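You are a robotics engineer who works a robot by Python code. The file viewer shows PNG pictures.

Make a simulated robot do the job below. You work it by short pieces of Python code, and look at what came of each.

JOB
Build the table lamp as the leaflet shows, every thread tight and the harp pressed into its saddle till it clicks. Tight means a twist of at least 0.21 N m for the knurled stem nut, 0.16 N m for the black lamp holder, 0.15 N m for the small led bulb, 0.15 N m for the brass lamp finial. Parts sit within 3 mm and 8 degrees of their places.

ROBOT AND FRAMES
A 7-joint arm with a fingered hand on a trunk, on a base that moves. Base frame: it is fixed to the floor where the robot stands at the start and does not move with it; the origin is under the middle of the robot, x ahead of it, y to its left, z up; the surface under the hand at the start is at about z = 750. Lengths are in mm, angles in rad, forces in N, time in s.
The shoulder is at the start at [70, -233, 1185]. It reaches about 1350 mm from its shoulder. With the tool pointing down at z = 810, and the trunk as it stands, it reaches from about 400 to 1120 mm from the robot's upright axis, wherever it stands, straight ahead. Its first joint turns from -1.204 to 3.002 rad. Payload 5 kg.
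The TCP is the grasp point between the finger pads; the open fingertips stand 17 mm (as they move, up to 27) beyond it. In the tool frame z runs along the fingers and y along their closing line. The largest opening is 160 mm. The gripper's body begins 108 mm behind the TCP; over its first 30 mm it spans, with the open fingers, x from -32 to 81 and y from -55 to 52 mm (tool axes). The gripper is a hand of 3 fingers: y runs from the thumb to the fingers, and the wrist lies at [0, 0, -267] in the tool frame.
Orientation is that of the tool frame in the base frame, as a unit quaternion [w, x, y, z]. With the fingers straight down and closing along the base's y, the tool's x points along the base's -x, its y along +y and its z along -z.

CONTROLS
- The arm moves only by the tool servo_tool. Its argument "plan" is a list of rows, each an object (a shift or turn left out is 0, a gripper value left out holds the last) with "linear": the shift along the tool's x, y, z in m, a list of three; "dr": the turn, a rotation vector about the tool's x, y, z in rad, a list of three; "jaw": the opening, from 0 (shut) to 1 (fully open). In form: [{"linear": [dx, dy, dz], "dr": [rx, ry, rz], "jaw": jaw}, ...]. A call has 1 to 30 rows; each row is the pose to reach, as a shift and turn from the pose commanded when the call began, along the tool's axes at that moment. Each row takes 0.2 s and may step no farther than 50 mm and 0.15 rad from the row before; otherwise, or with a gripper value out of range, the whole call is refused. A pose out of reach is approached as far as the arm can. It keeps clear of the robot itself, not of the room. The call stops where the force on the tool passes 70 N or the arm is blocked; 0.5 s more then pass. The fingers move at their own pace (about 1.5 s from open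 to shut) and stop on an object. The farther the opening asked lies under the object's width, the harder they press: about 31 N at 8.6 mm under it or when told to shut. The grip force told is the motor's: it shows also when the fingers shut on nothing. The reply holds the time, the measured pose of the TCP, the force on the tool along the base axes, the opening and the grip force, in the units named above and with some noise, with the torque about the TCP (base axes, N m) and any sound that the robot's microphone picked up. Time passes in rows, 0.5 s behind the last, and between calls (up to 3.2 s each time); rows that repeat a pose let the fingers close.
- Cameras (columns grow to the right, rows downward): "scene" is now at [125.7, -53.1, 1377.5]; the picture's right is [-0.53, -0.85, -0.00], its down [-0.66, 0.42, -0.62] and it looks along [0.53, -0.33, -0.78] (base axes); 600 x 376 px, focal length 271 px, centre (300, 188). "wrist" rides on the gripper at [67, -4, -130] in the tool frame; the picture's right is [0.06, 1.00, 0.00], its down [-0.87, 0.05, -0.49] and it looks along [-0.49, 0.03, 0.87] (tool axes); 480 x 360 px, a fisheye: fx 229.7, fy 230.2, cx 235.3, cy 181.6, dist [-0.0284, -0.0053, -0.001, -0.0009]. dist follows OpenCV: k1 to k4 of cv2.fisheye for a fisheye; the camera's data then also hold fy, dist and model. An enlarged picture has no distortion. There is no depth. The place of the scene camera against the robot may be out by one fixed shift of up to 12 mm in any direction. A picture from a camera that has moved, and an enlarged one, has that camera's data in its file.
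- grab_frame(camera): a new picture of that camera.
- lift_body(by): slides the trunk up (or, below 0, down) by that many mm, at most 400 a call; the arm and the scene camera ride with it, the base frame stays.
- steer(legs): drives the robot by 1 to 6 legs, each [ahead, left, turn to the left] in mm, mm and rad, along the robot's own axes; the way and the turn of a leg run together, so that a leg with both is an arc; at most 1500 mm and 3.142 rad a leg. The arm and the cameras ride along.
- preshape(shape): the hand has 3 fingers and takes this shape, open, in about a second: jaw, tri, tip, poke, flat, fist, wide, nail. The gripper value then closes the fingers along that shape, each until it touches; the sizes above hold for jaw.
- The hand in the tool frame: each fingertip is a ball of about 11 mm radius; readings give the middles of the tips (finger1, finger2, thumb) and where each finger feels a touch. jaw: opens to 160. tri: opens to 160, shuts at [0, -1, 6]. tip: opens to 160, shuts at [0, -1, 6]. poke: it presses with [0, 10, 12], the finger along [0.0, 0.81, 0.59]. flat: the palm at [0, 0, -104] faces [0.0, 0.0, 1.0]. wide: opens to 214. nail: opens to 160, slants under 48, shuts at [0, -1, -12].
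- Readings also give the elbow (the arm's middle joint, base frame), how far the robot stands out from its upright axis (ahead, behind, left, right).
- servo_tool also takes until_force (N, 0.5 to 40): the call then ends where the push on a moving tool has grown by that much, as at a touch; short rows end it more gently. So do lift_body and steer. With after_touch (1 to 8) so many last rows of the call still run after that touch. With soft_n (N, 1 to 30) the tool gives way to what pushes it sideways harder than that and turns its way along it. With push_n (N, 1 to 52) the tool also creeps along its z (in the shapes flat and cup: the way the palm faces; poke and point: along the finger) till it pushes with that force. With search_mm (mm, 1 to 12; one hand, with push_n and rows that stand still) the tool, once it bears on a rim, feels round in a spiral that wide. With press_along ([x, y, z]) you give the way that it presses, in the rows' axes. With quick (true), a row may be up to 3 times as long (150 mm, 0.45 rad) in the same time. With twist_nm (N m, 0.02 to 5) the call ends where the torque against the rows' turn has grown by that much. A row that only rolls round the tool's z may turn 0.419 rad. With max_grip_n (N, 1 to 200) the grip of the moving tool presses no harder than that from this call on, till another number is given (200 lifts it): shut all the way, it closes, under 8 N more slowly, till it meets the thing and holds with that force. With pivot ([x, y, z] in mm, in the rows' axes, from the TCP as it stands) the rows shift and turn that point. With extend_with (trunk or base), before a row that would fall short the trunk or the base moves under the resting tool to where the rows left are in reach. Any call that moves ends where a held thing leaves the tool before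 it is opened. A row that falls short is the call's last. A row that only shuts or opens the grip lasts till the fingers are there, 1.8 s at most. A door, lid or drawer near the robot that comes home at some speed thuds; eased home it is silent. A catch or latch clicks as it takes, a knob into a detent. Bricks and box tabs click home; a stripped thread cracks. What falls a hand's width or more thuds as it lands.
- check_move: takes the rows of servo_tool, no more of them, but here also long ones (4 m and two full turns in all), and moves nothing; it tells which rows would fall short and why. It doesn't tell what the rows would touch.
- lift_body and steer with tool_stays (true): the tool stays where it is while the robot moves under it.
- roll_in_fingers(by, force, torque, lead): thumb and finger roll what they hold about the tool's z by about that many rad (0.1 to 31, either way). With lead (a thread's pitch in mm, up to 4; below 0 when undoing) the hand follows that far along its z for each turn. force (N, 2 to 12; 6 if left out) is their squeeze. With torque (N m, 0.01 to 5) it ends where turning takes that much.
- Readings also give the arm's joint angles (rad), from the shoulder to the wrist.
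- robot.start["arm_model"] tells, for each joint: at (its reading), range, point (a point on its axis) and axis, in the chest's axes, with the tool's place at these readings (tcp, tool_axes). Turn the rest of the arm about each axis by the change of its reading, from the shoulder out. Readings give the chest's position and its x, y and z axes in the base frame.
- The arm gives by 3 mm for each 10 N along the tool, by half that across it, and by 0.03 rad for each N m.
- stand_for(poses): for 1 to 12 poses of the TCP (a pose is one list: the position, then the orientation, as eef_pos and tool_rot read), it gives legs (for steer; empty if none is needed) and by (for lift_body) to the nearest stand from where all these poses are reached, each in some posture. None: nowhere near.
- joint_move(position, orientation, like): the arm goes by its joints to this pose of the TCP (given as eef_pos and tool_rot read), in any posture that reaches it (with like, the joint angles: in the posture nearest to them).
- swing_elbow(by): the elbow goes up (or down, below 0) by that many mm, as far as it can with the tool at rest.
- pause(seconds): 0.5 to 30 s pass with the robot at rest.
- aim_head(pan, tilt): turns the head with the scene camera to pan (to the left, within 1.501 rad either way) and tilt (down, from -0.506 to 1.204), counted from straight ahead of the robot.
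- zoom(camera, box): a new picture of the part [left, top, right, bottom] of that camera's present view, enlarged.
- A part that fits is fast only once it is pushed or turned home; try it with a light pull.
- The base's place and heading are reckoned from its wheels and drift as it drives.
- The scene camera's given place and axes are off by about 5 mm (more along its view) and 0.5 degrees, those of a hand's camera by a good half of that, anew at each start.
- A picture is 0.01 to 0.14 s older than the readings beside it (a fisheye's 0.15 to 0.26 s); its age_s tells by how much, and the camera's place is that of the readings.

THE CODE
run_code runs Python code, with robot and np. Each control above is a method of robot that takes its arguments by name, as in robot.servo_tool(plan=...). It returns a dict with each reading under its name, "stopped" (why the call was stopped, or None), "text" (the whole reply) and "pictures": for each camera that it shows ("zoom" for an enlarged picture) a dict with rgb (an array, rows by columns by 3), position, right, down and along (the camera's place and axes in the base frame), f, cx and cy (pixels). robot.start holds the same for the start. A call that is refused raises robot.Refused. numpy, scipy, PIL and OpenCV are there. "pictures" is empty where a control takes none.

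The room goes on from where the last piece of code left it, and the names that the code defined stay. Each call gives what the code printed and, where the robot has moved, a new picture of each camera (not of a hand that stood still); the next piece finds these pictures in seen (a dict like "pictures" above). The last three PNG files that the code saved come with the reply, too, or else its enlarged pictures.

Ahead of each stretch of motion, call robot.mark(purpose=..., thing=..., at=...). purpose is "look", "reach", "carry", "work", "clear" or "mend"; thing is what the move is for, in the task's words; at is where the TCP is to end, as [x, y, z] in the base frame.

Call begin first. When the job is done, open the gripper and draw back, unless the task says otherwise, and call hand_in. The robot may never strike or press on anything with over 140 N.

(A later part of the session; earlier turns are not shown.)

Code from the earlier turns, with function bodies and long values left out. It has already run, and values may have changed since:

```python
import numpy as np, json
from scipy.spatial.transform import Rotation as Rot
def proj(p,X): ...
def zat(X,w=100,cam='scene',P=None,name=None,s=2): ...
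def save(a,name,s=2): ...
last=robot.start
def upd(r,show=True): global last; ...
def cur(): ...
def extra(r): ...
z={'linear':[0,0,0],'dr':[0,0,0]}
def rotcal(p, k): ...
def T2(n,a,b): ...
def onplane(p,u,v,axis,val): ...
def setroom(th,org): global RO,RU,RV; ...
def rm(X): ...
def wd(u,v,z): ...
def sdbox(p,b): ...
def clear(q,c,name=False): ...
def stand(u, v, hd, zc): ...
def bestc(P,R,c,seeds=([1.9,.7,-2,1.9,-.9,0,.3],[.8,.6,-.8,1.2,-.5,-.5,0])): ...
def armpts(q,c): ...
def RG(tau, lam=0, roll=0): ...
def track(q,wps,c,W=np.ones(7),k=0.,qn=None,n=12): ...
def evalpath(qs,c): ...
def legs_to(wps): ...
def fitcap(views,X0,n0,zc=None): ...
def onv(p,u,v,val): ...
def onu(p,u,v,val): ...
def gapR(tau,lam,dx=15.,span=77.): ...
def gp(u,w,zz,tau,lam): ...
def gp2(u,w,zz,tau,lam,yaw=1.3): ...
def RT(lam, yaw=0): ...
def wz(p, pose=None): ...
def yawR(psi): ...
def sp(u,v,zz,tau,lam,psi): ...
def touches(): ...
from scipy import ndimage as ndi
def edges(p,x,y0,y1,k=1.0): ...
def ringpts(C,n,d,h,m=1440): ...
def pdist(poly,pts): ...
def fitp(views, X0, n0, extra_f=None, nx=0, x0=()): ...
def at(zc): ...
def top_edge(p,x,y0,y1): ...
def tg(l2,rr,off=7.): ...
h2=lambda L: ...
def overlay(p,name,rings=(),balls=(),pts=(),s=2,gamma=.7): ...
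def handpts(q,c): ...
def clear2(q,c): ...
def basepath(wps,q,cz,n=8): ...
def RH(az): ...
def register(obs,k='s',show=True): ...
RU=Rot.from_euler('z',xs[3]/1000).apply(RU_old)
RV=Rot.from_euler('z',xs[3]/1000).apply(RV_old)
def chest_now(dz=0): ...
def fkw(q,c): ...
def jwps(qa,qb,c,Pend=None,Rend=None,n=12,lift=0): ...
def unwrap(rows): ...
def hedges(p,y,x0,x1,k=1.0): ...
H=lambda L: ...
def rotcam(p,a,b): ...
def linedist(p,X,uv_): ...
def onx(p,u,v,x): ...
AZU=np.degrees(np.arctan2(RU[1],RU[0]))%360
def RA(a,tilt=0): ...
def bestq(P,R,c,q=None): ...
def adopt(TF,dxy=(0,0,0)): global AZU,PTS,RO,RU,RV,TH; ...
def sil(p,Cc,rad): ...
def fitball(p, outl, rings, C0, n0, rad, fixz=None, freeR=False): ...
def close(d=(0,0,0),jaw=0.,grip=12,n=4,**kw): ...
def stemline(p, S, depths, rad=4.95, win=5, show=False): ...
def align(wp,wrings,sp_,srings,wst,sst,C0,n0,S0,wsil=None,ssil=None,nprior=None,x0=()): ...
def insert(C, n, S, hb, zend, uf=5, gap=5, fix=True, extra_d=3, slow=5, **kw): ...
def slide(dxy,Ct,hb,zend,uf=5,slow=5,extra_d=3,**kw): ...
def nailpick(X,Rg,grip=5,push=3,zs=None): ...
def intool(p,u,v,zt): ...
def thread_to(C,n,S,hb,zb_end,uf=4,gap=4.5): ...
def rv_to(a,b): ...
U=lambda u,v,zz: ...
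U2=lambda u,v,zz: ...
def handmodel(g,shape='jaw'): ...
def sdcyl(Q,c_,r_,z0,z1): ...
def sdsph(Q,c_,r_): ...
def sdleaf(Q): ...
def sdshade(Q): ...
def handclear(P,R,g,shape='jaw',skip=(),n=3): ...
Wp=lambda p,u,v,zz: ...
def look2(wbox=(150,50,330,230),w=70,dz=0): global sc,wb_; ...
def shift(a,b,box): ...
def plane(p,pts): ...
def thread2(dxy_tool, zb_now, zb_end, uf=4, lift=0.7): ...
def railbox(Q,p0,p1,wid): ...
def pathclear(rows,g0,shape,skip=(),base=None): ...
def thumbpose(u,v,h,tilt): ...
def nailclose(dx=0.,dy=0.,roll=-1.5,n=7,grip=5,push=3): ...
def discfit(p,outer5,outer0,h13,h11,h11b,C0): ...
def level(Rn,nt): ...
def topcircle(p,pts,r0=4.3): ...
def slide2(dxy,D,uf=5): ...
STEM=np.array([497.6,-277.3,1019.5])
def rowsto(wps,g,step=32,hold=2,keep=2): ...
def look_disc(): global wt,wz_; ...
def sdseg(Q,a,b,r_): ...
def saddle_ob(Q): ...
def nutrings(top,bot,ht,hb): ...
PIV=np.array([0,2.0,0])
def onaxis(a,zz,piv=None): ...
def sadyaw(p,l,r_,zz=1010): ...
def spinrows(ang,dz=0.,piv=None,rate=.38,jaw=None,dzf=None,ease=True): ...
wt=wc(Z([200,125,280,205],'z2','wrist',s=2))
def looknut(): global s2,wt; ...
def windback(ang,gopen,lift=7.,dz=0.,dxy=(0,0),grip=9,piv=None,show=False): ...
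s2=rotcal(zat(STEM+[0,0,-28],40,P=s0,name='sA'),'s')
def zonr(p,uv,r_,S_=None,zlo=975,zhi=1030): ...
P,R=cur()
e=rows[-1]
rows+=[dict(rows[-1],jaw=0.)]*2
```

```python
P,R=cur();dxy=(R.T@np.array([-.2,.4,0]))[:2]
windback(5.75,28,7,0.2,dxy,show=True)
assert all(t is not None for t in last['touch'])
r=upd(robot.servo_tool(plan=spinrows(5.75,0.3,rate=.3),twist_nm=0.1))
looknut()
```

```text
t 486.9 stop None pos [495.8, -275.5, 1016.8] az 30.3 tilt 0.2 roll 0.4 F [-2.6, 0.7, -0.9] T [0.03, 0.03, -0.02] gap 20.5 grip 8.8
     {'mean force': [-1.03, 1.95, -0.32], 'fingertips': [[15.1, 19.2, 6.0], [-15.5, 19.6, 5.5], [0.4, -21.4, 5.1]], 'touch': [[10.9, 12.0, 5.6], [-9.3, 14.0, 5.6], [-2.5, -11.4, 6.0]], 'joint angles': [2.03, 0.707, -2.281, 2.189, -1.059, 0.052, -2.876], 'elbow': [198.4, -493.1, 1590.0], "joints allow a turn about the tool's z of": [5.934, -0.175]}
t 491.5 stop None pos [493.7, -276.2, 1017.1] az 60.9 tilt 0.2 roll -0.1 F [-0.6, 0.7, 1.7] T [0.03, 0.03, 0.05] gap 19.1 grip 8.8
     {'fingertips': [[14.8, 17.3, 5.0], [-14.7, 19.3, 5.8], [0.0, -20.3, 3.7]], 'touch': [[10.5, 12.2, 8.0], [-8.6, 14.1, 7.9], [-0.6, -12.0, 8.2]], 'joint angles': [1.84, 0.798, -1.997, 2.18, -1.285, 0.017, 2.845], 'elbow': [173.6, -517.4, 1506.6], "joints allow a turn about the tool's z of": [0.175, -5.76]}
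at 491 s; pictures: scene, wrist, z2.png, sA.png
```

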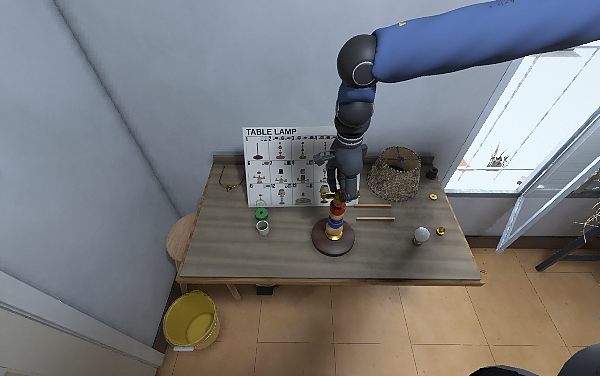

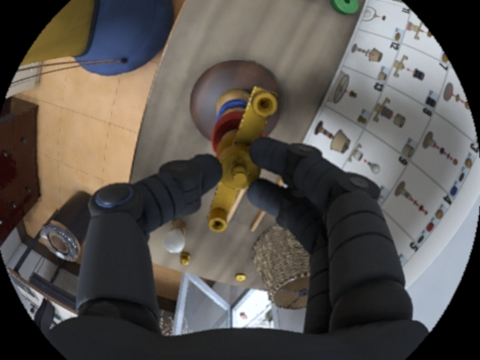

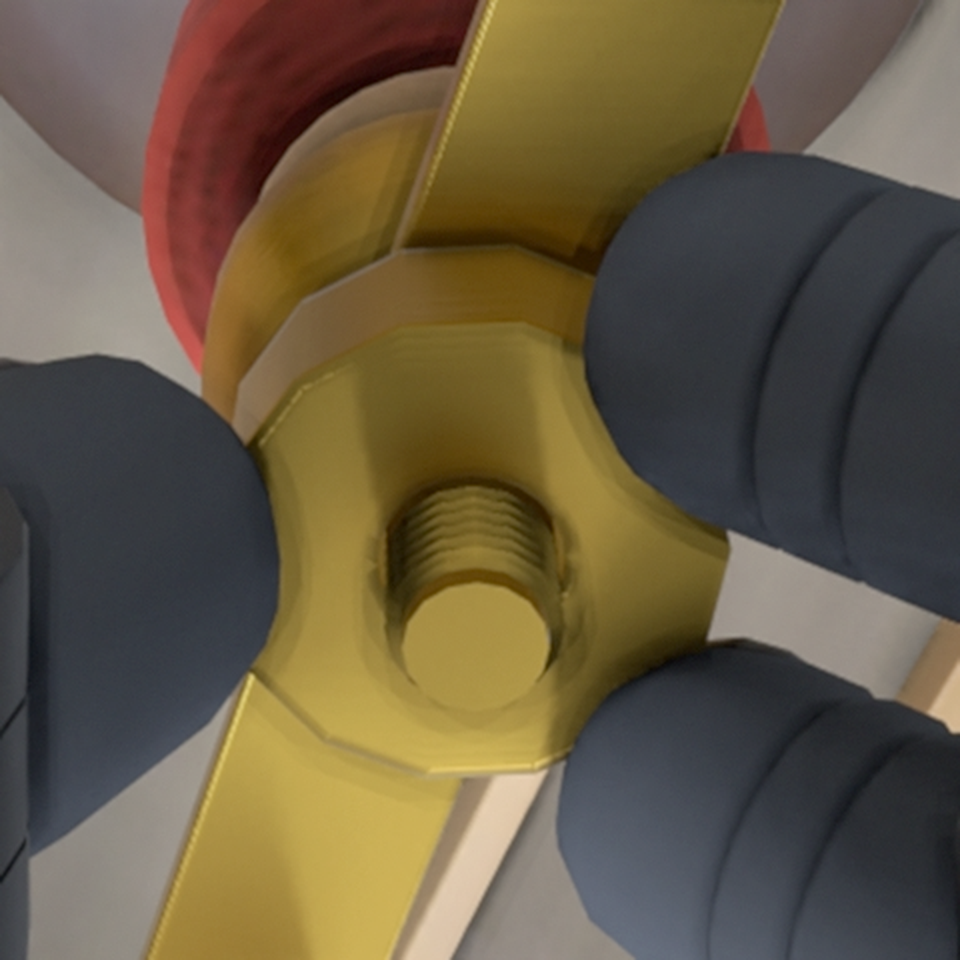

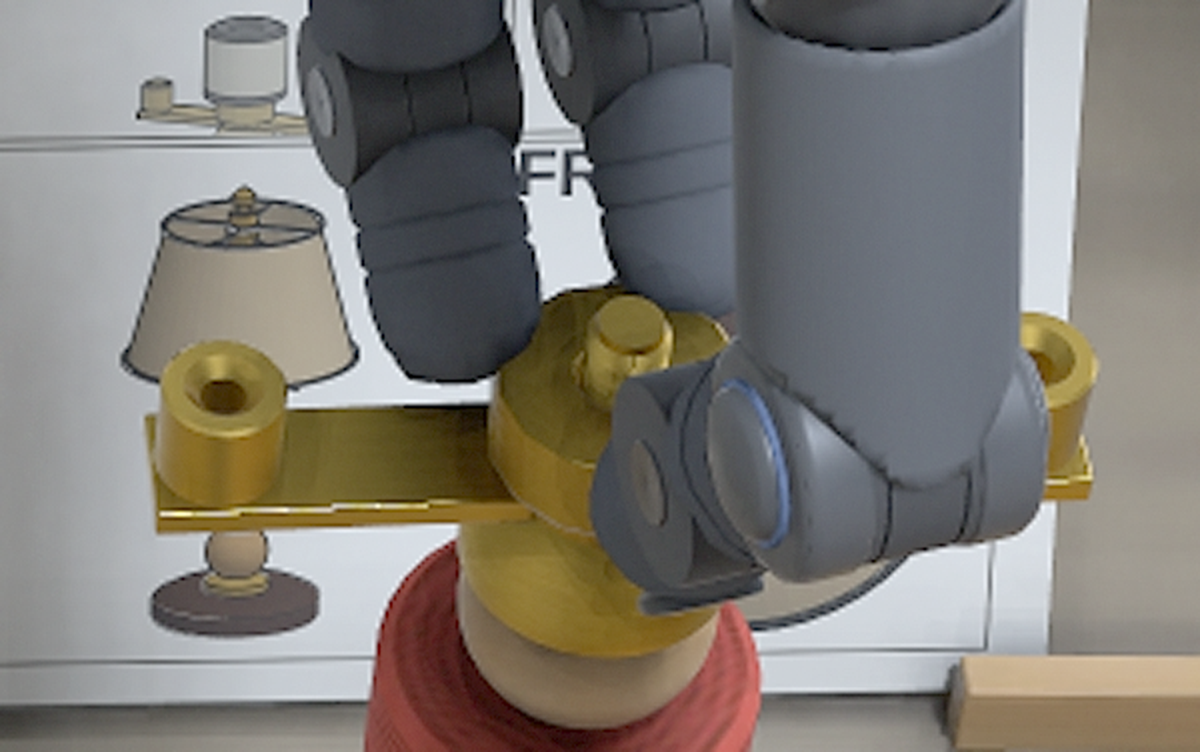

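```python
P,R=cur();dxy=(R.T@np.array([.2,.2,0]))[:2]
windback(5.75,28,7,0.0,dxy,grip=12,show=True)
assert all(t is not None for t in last['touch'])
r=upd(robot.servo_tool(plan=spinrows(5.75,0.2,rate=.2),twist_nm=0.1));extra(r)
looknut()
```

```text
t 497.6 stop None pos [495.7, -275.5, 1016.3] az 30.4 tilt 0.1 roll 0.1 F [-1.4, 1.5, 0.2] T [0.0, 0.03, -0.04] gap 21.5 grip 11.6
     {'mean force': [-0.92, 0.12, 0.82], 'fingertips': [[14.6, 19.5, 5.9], [-15.2, 20.5, 5.7], [0.2, -20.9, 4.0]], 'touch': [[10.8, 11.5, 8.2], [-10.2, 13.6, 8.2], [-1.6, -13.2, 7.2]], 'joint angles': [1.99, 0.731, -2.215, 2.185, -1.115, 0.052, -2.885], 'elbow': [189.1, -498.1, 1567.0], "joints allow a turn about the tool's z of": [5.934, -0.175]}
t 502.0 stop stopped in row 17: the torque grew by the amount asked; the commanded pose is now the measured one pos [497.1, -280.4, 1020.8] az 210.9 tilt -0.2 roll -0.4 F [-2.6, 0.3, 2.5] T [0.04, 0.02, 0.05] gap 19.4 grip 4.9
     {'fingertips': [[14.8, 17.4, 5.4], [-15.2, 18.9, 5.4], [0.0, -18.3, 4.1]], 'touch': [[9.1, 14.4, 11.0], [-12.3, 13.7, 11.5], [-0.3, -11.1, 10.7]], 'joint angles': [1.874, 0.787, -2.046, 2.171, -1.251, 0.023, 0.222], 'elbow': [175.4, -513.4, 1517.7], "joints allow a turn about the tool's z of": [2.793, -3.142], 'stopped in row 17': 'the torque grew by the amount asked; the commanded pose is now the measured one'}
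['touch: [[9.1, 14.4, 11.0], [-12.3, 13.7, 11.5], [-0.3, -11.1, 10.7]]', "joints allow a turn about the tool's z of: [2.793, -3.142]", 'stopped in row 17: the torque grew by the amount asked; the commanded pose is now the measured one']
at 502 s; pictures: scene, wrist, z2.png, sA.png
```

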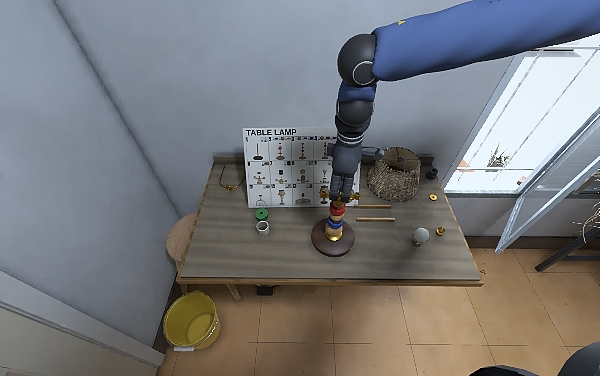

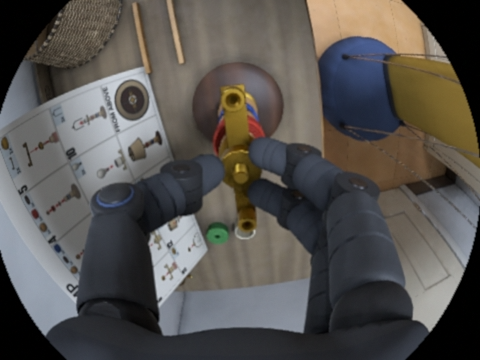

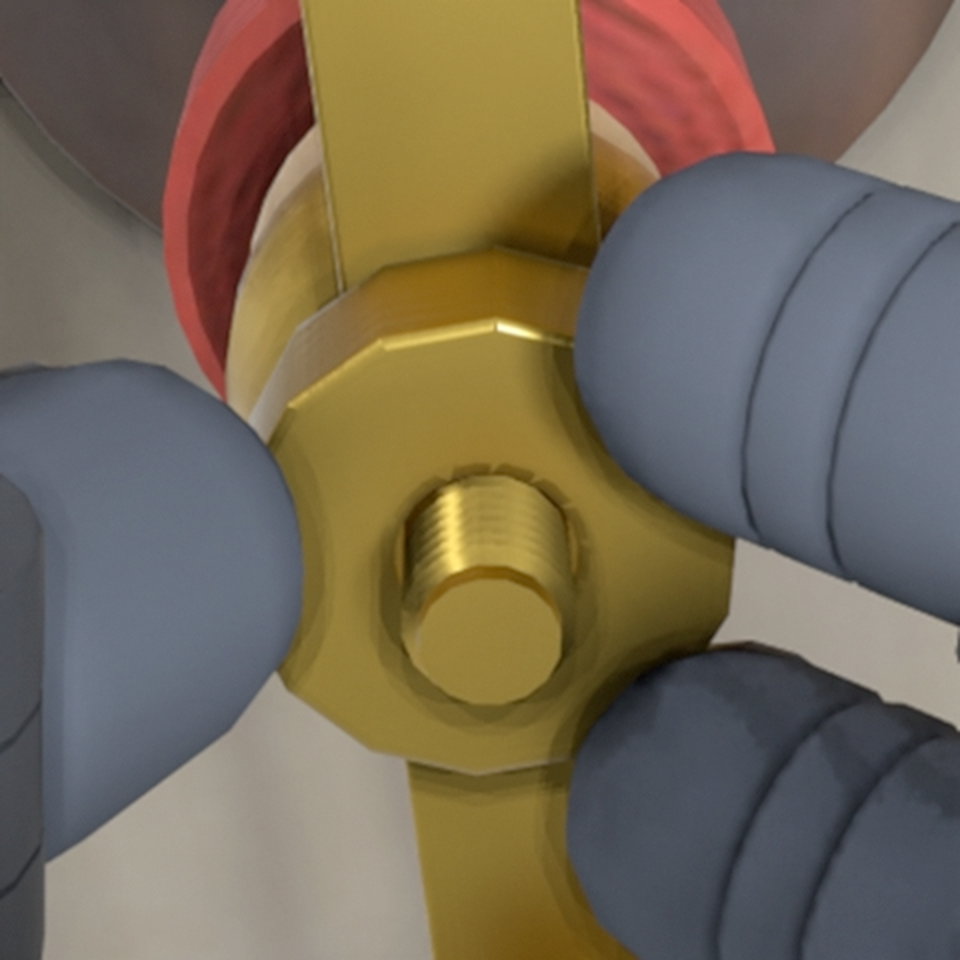

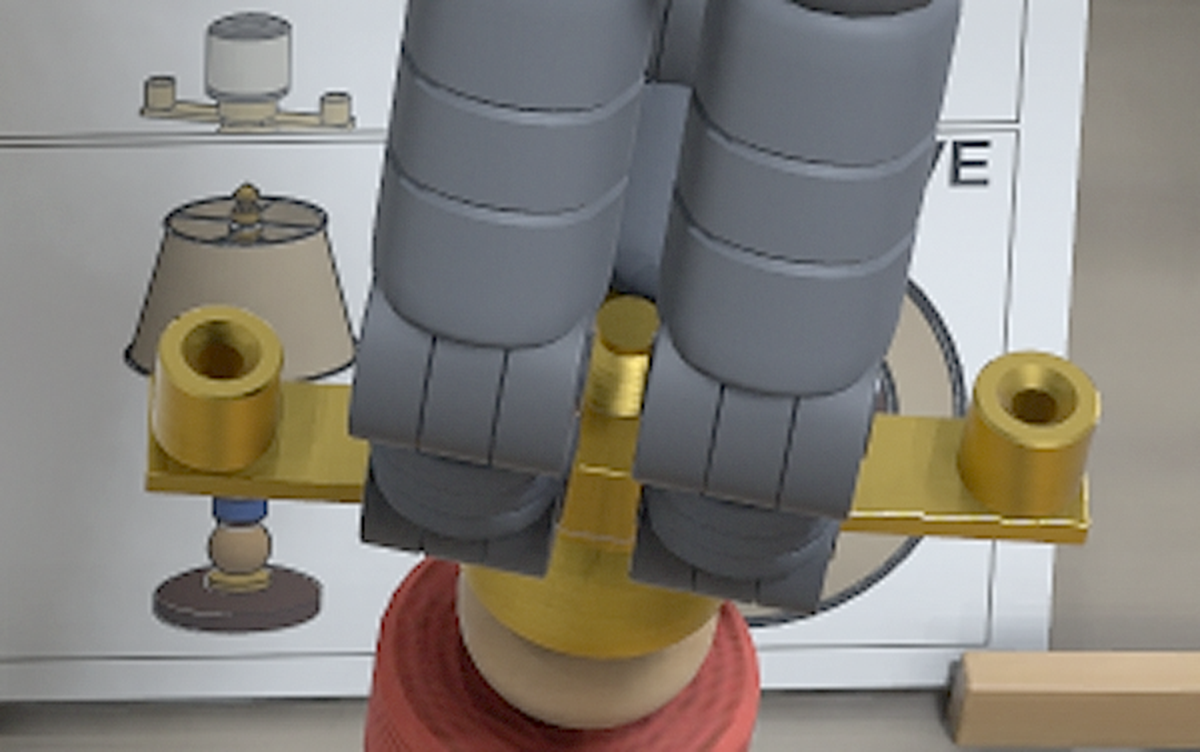

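```python
P,R=cur();print(sadyaw(s2,(218,352),(1036,398)))
st=R.T@(Wp(wt,489,641,1019.5)-P);print('stem in tool',st)
g=28/160
sh=np.array([st[0]-0.1,st[1]-2.0,0]);ang=-0.42
rows=[dict(z,jaw=g)]
for k,dz in((.3,1),(.7,3.5),(1,6),(1,6.6)):
    l=sh*min(1,k*1.5)+PIV-Rot.from_euler('z',ang*k).apply(PIV)+[0,0,dz];rows.append(dict(linear=[float(v)/1000 for v in l],dr=[0,0,ang*k],jaw=g))
rows+=[dict(rows[-1],jaw=0.)]*3
r=upd(robot.servo_tool(plan=rows,max_grip_n=22))
looknut()
```

```text
(np.float64(-5.3), array([ 492.4,  189.1, 1010. ]), np.float64(96.8))
stem in tool [-2.17  3.64  1.27]
Traceback (most recent call last):
  File "code255", line 9, in <module>
    r=upd(robot.servo_tool(plan=rows,max_grip_n=22))
          ~~~~~~~~~~~~~~~~^^^^^^^^^^^^^^^^^^^^^^^^^
Refused: row 3 steps farther than a row can; nothing moved
at 502 s; pictures: scene, wrist
```

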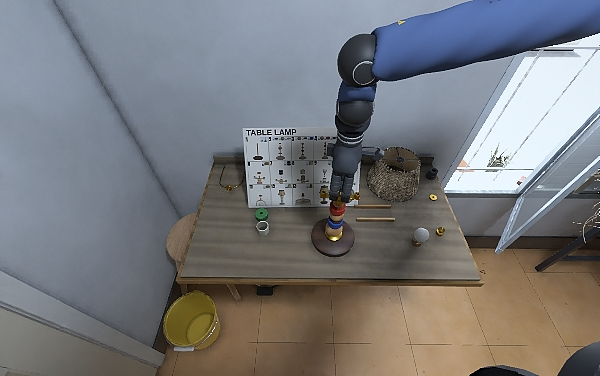

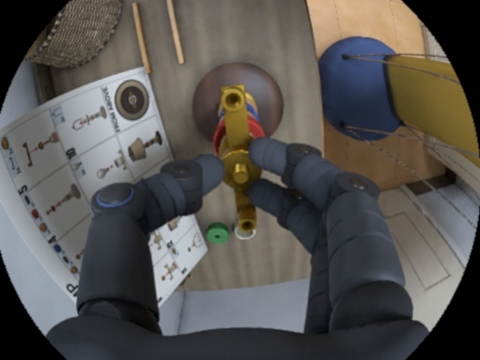

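```python
sh=np.array([-1.5,1.4,0]);ang=-0.42
rows=[dict(z,jaw=g)]
for k,dz in((.25,1),(.58,3),(.88,5.2),(1,6.0)):
    l=sh*min(1,k*1.5)+PIV-Rot.from_euler('z',ang*k).apply(PIV)+[0,0,dz];rows.append(dict(linear=[float(v)/1000 for v in l],dr=[0,0,ang*k],jaw=g))
rows+=[dict(rows[-1],jaw=0.)]*3
r=upd(robot.servo_tool(plan=rows,max_grip_n=22))
looknut()
```

```text
t 505.0 stop None pos [498.7, -279.4, 1013.0] az 235.2 tilt -0.7 roll -0.3 F [0.7, -1.0, 0.3] T [0.04, 0.06, -0.05] gap 17.8 grip 22.0
     {'mean force': [0.37, -0.44, 0.33], 'fingertips': [[16.0, 19.1, 6.4], [-14.6, 17.7, 5.9], [-1.1, -20.6, 5.0]], 'touch': [[12.5, 14.2, 8.5], [-9.1, 13.0, 5.8], [-0.9, -11.5, 3.9]], 'joint angles': [1.876, 0.777, -2.063, 2.171, -1.236, 0.016, -0.195], 'elbow': [180.8, -513.8, 1523.0], "joints allow a turn about the tool's z of": [3.142, -2.793]}
at 505 s; pictures: scene, wrist, z2.png, sA.png
```

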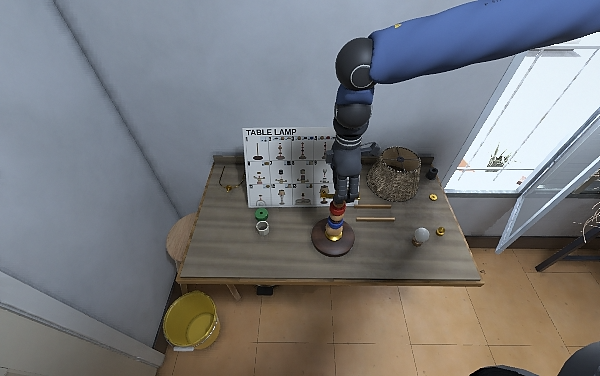

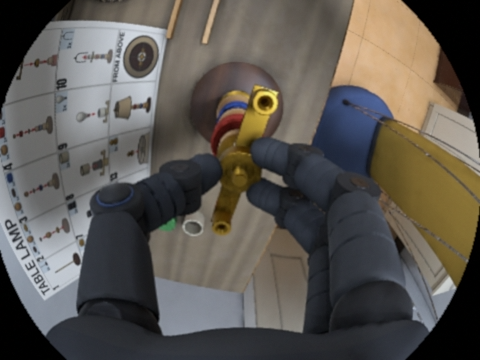

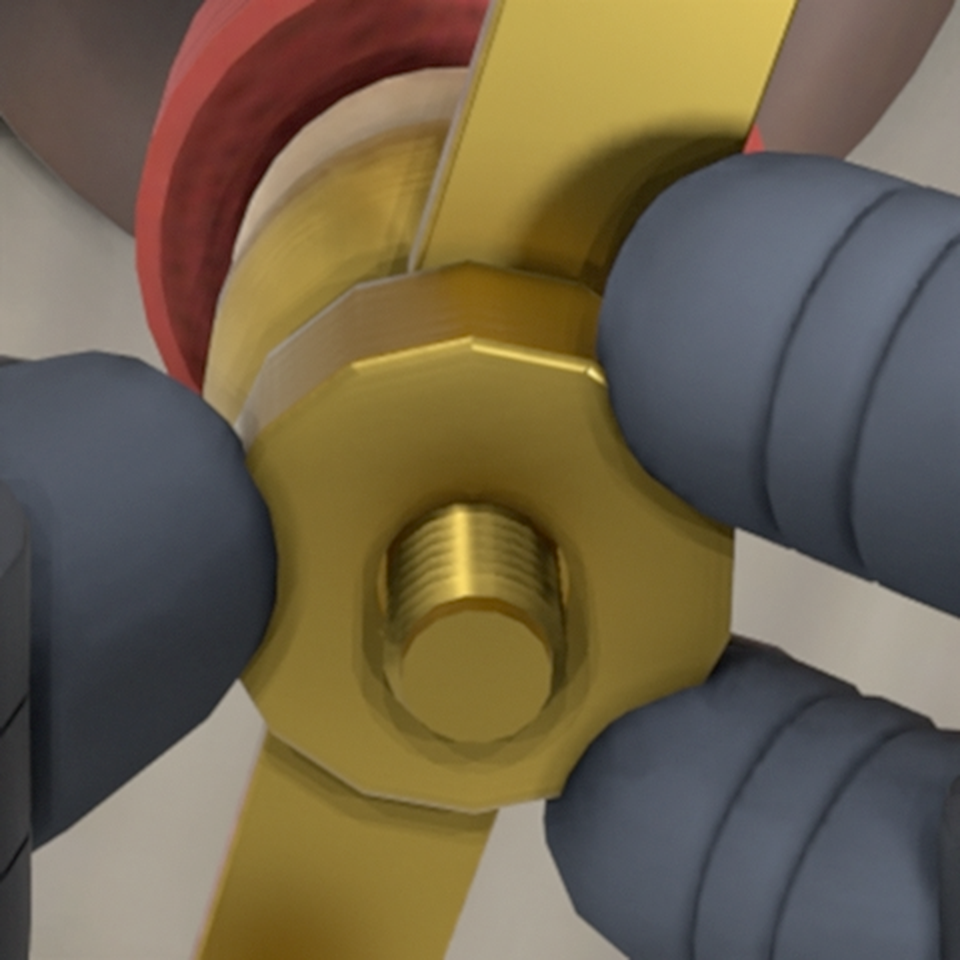

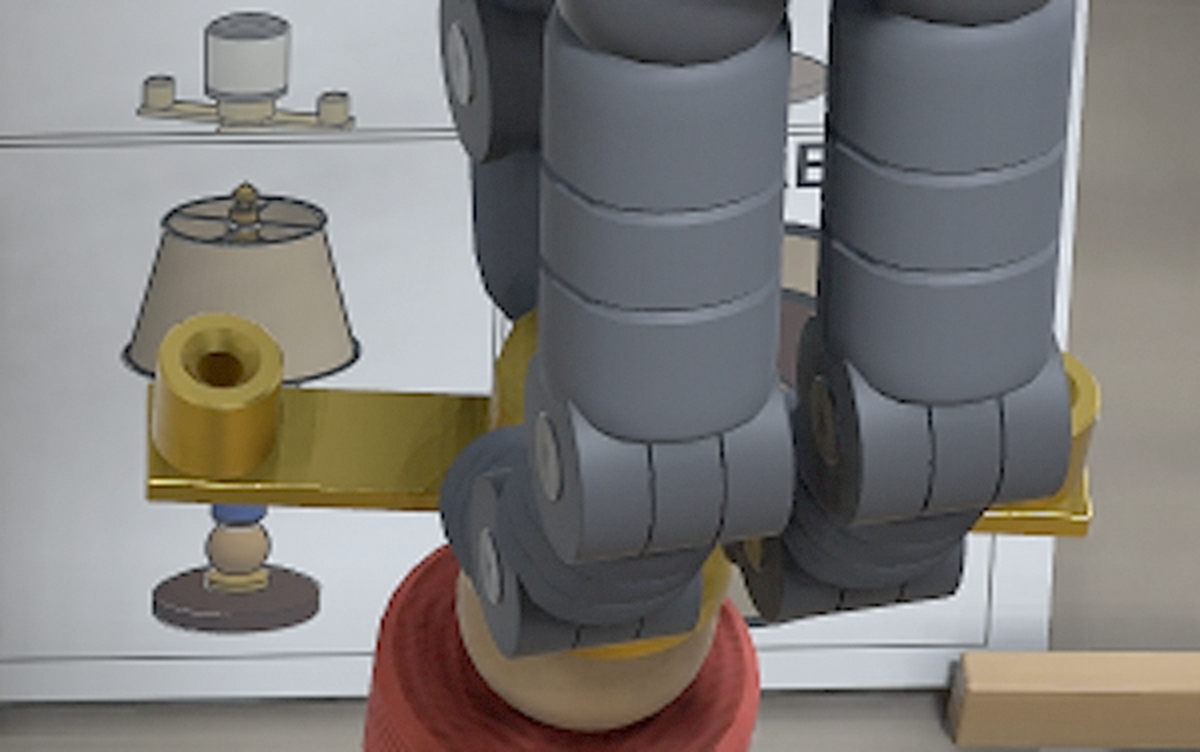

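```python
robot.mark(purpose='work',thing='knurled stem nut',at=[498.,-279.,1013.])
def tw(ang,rate,nm,piv=None,dz=0.):
    r=upd(robot.servo_tool(plan=spinrows(ang,dz,piv,rate=rate,ease=False),twist_nm=nm),False)
    R=cur()[1];az=np.degrees(np.arctan2(R[1,0],R[0,0]))
    print('t',r['clock'],'a %.1f'%((az-AZU+180)%360-180),'pos',r['eef_pos'],'T',r['wrist_torque'],'F',r['force'],'grip',r['gripper_force'],'gap',r['finger_gap'],r['stopped']);return r
r=tw(0.2,.035,0.28,piv=(0,2.8,0))
looknut()
```

```text
t 506.8 a -2.2 pos [498.3, -279.6, 1013.0] T [0.03, 0.01, 0.18] F [1.6, -1.9, -0.6] grip 21.4 gap 17.7 None
at 507 s; pictures: scene, wrist, z2.png, sA.png
```

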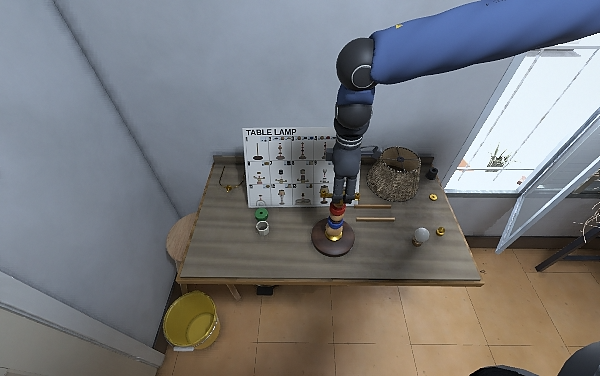

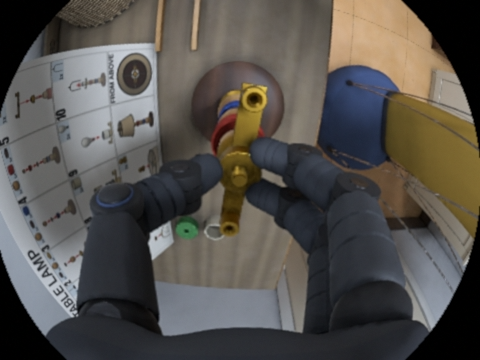

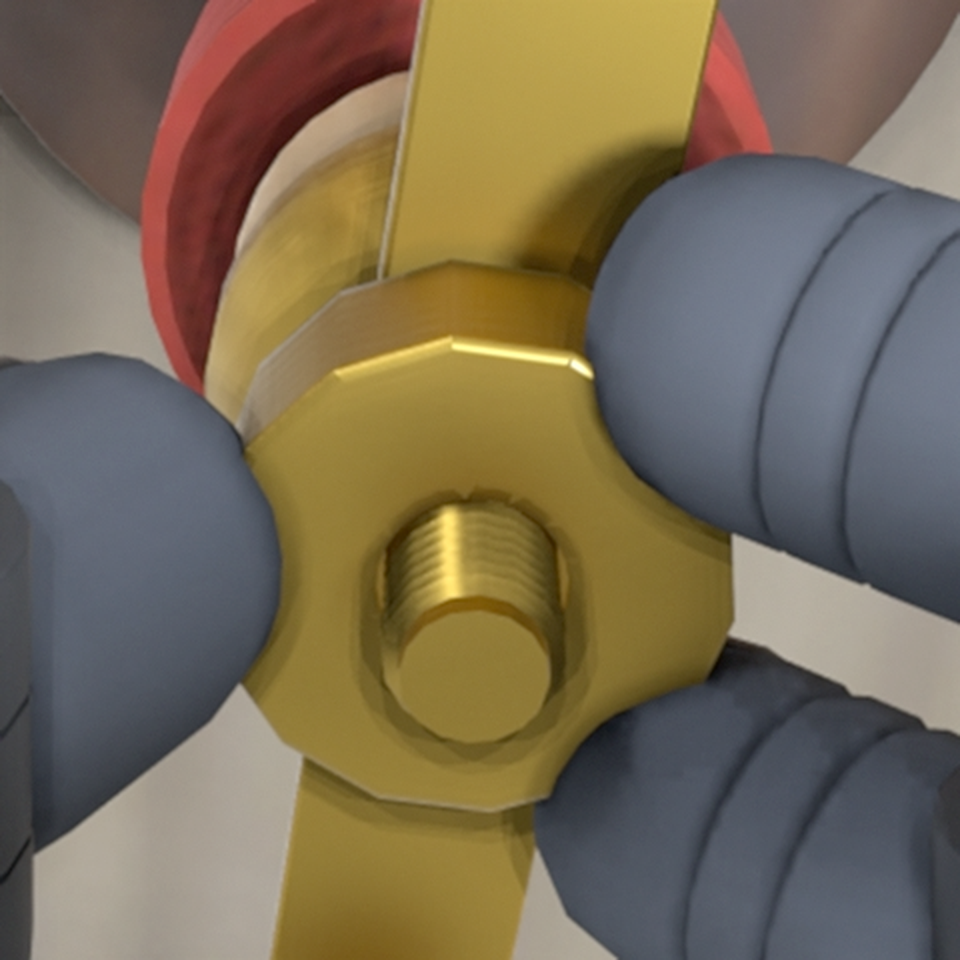

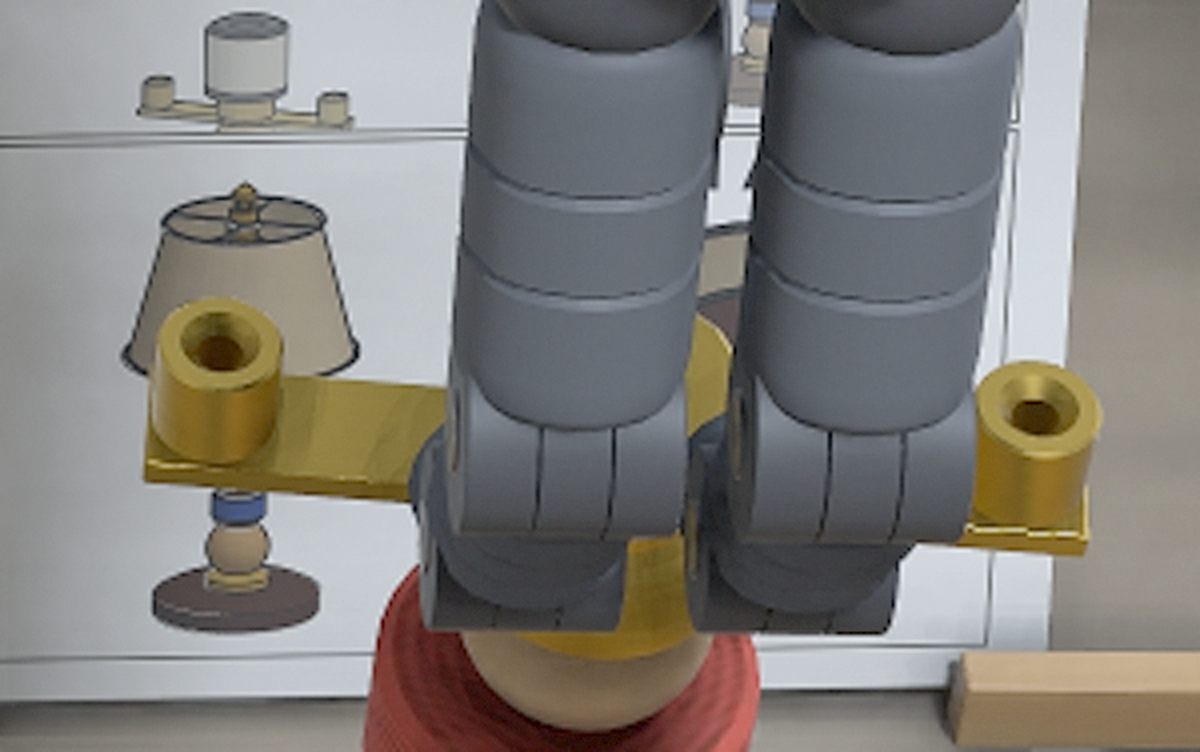

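```python
r=tw(0.14,.028,0.14,piv=(0,2.8,0))
looknut()
```

```text
t 508.0 a -10.0 pos [498.2, -279.9, 1012.8] T [-0.01, 0.04, 0.16] F [0.6, -2.0, 1.0] grip 22.4 gap 17.7 None
at 508 s; pictures: scene, wrist, z2.png, sA.png
```

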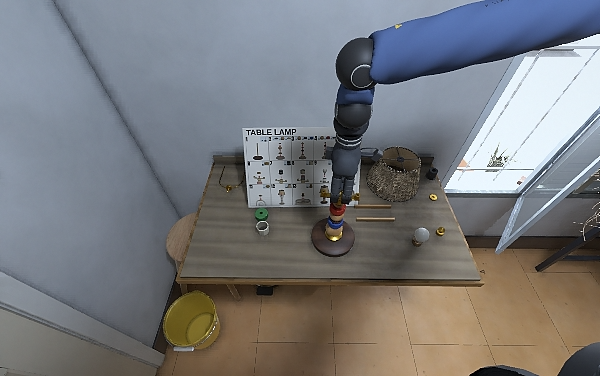

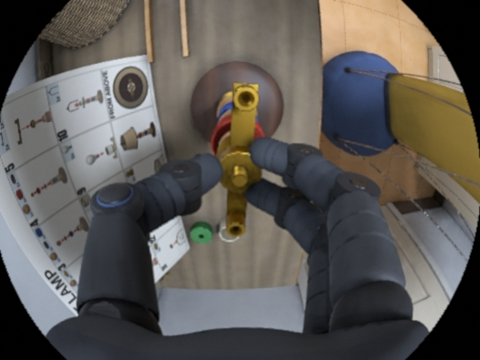

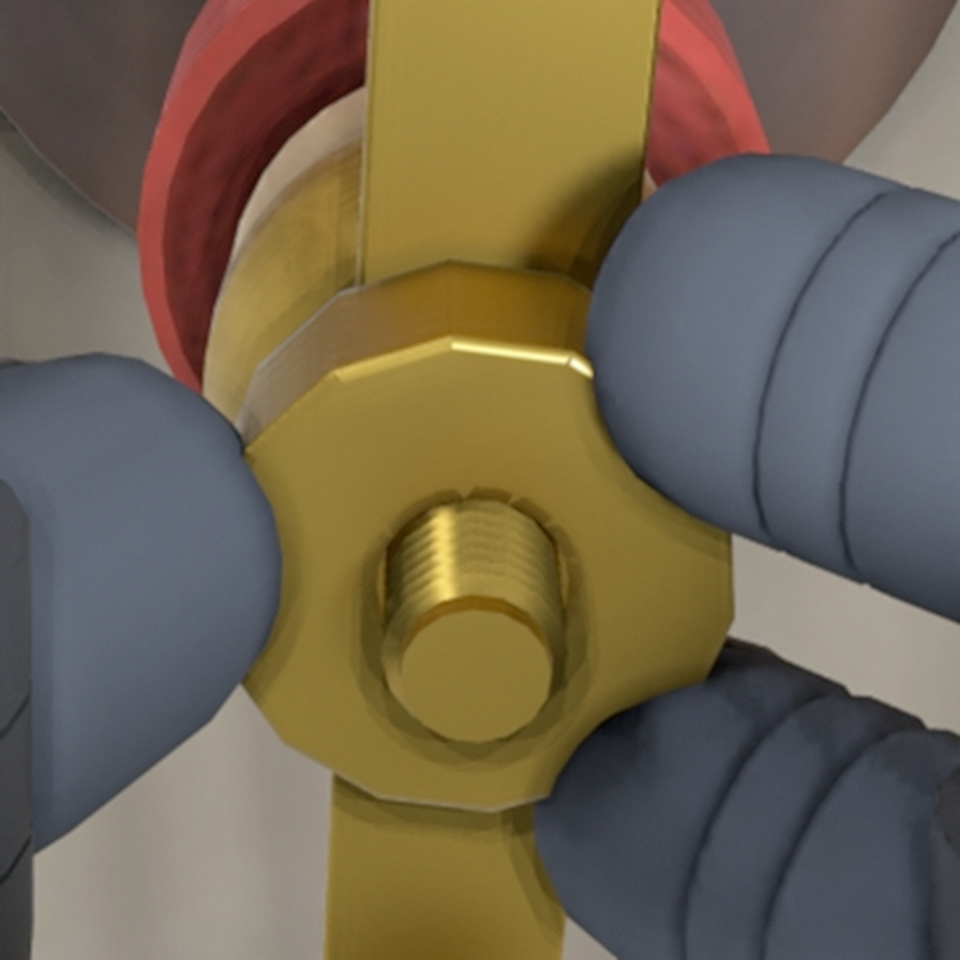

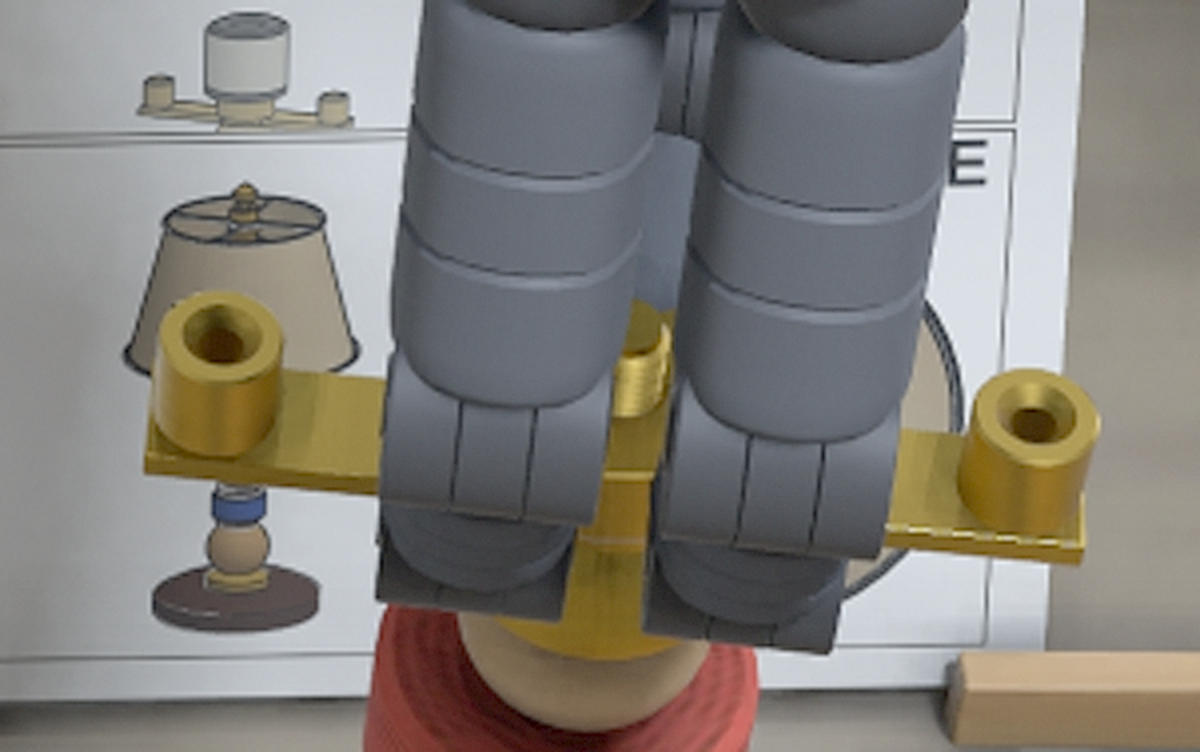

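```python
def basepic(name):
    p=rotcal(zat(STEM*[1,1,0]+[0,0,790],60,P=rotcal(robot.grab_frame(camera='scene')['pictures']['scene'],'s')),'s')
    # top view of the base
    n=400;u=(np.arange(n)-n/2)*.42;G=STEM*[1,1,0]+[0,0,786]+u[None,:,None]*RU-u[:,None,None]*RV
    uv=proj(p,G.reshape(-1,3));im=np.stack([ndi.map_coordinates(p['rgb'][...,k].astype(float),[uv[:,1],uv[:,0]],order=1) for k in range(3)],1).reshape(n,n,3)
    return im
b0=basepic('b0')
r=tw(0.28,.035,0.13,piv=(0,2.8,0))
b1=basepic('b1');save(np.clip((np.hstack([b0,b1])/255.)**.8*480,0,255),'b',1.5)
looknut()
```

```text
t 509.9 a -26.4 pos [497.1, -279.3, 1014.2] T [0.02, 0.0, 0.09] F [1.2, -2.2, 0.7] grip 22.0 gap 17.7 None
at 510 s; pictures: scene, wrist, b.png, z2.png, sA.png
```

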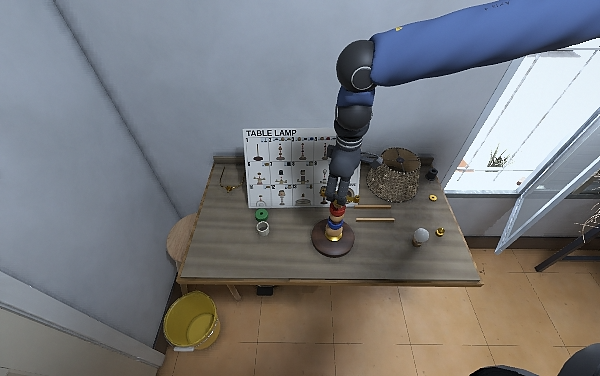

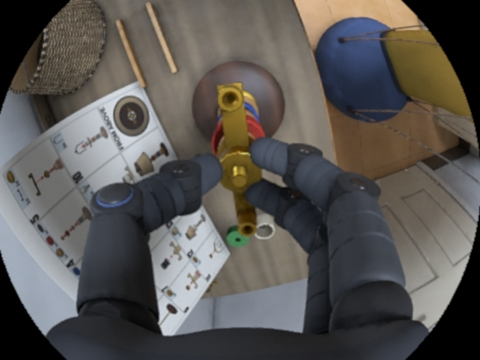

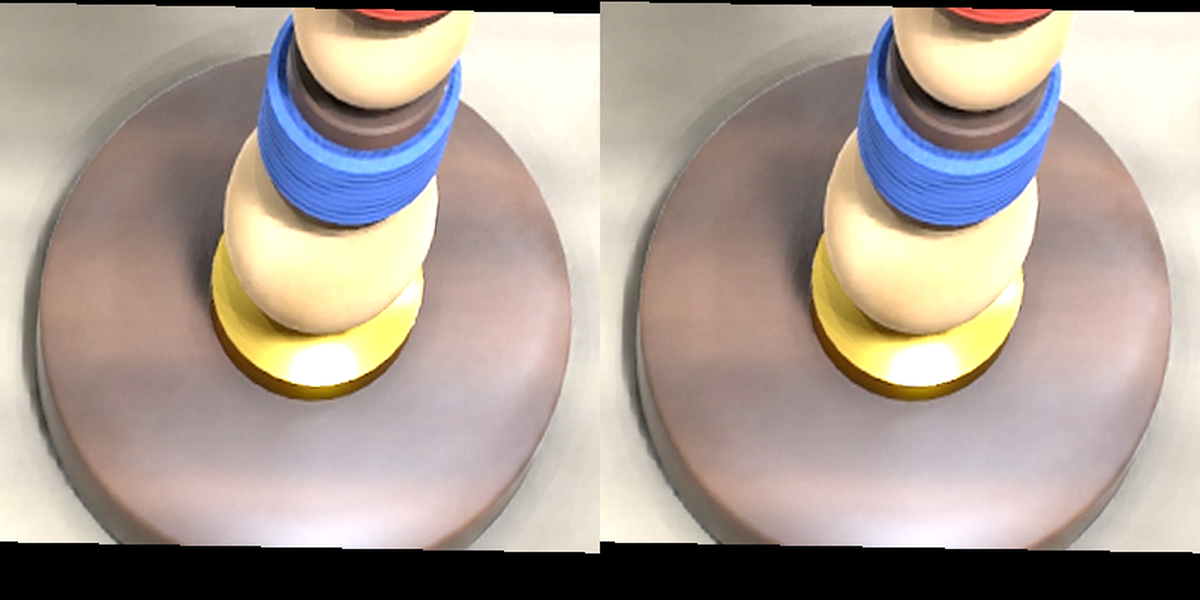

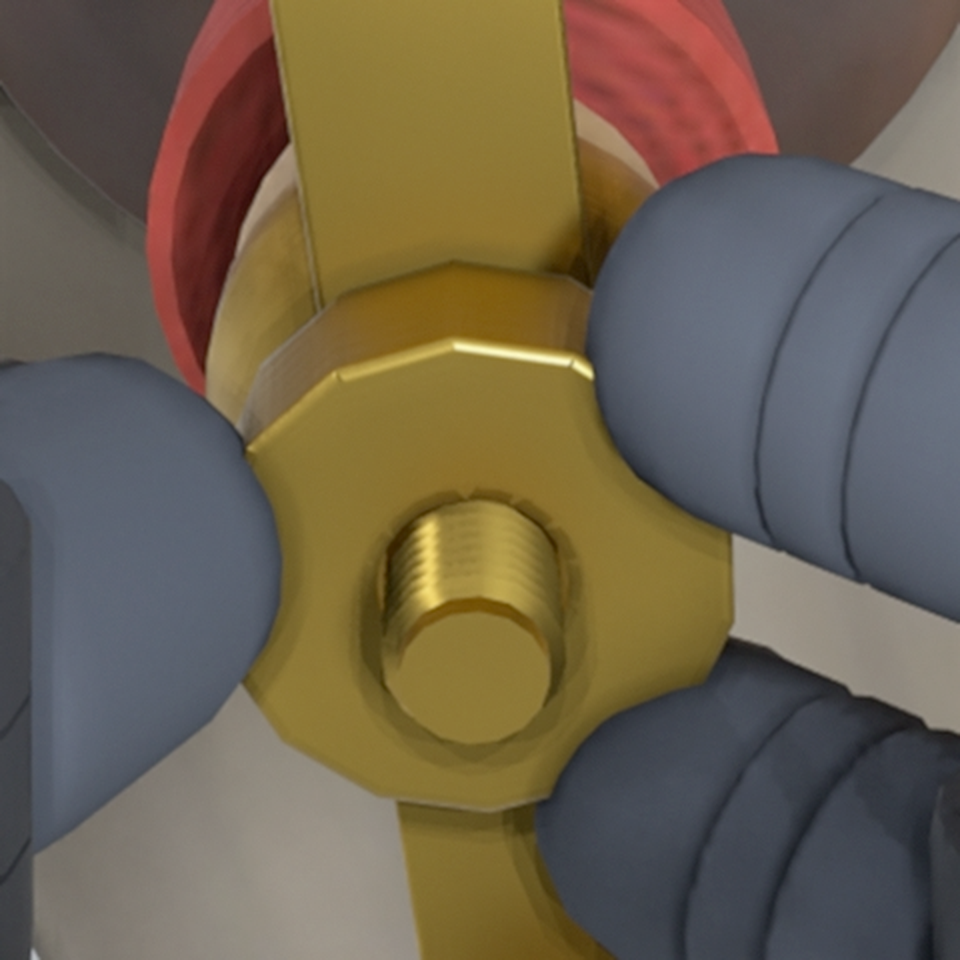

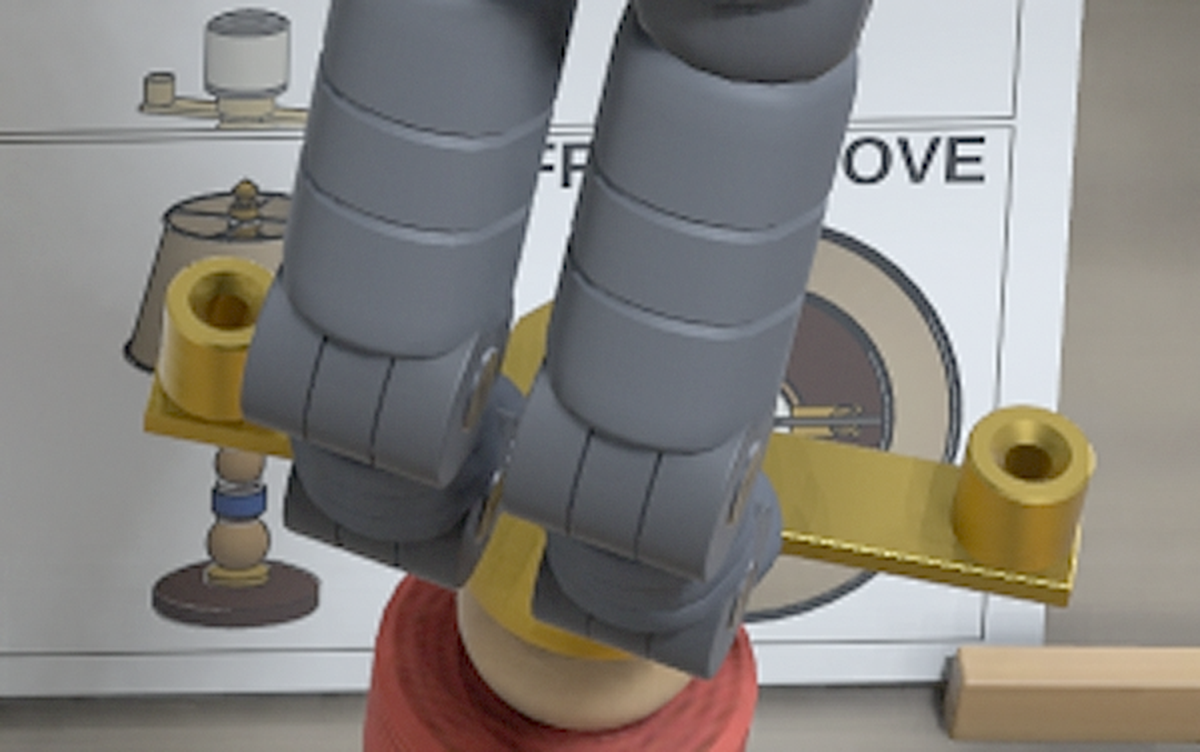

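```python
print(sadyaw(s2,(226,298),(1029,453)))
def regrip(ang,dz,dxy=(0,0),gopen=27,grip=22,piv=None,lift=0.):
    p=PIV if piv is None else np.array(piv,float);g=gopen/160
    rows=[dict(z,jaw=g)];n=max(2,int(np.ceil(abs(ang)/.14)))
    if dz<0 or lift:rows.append(dict(linear=[0,0,(min(dz,0)-lift)/1000],dr=[0,0,0],jaw=g))
    if abs(ang)>.6:
        sp=spinrows(-ang,0,p,rate=.38,jaw=g,dzf=lambda k:min(dz,0)-lift)
    else:
        sp=spinrows(-ang,0,p,rate=.14,jaw=g,dzf=lambda k:min(dz,0)-lift,ease=False)
    for i,rw in enumerate(sp):rw['linear']=[float(v) for v in np.array(rw['linear'])+np.r_[dxy,0]*(i+1)/len(sp)/1000]
    rows+=sp;e=dict(sp[-1]);l=e['linear'];e['linear']=[l[0],l[1],dz/1000]
    if dz>0 or lift:rows.append(dict(e))
    rows+=[dict(e,jaw=0.)]*3
    return upd(robot.servo_tool(plan=rows,max_grip_n=grip))
P,R=cur();dxy=(R.T@np.array([.3,-.6,0]))[:2]
regrip(1.0,-1.8,dxy,piv=(0,2.6,0))
r=tw(0.5,.05,0.3,piv=(0,2.6,0))
looknut()
```

```text
(np.float64(-15.5), array([ 492.3,  189.2, 1010. ]), np.float64(96.6))
t 513.4 stop None pos [499.3, -278.6, 1015.2] az 256.8 tilt -0.4 roll -0.4 F [0.8, -0.1, 0.6] T [0.01, -0.03, -0.1] gap 17.8 grip 22.0
     {'mean force': [-0.29, 0.28, 1.01], 'fingertips': [[15.6, 18.6, 5.9], [-15.3, 20.0, 6.2], [0.3, -19.9, 4.4]], 'touch': [[10.4, 11.5, 6.7], [-9.3, 14.8, 6.4], [-2.3, -11.6, 7.3]], 'joint angles': [1.895, 0.771, -2.087, 2.175, -1.215, 0.016, -0.571], 'elbow': [182.6, -513.0, 1529.8], "joints allow a turn about the tool's z of": [3.491, -2.443]}
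t 516.5 a 2.4 pos [498.9, -280.6, 1016.7] T [-0.05, -0.06, 0.24] F [-1.9, -0.6, 1.3] grip 22.3 gap 17.3 None
at 517 s; pictures: scene, wrist, z2.png, sA.png
```

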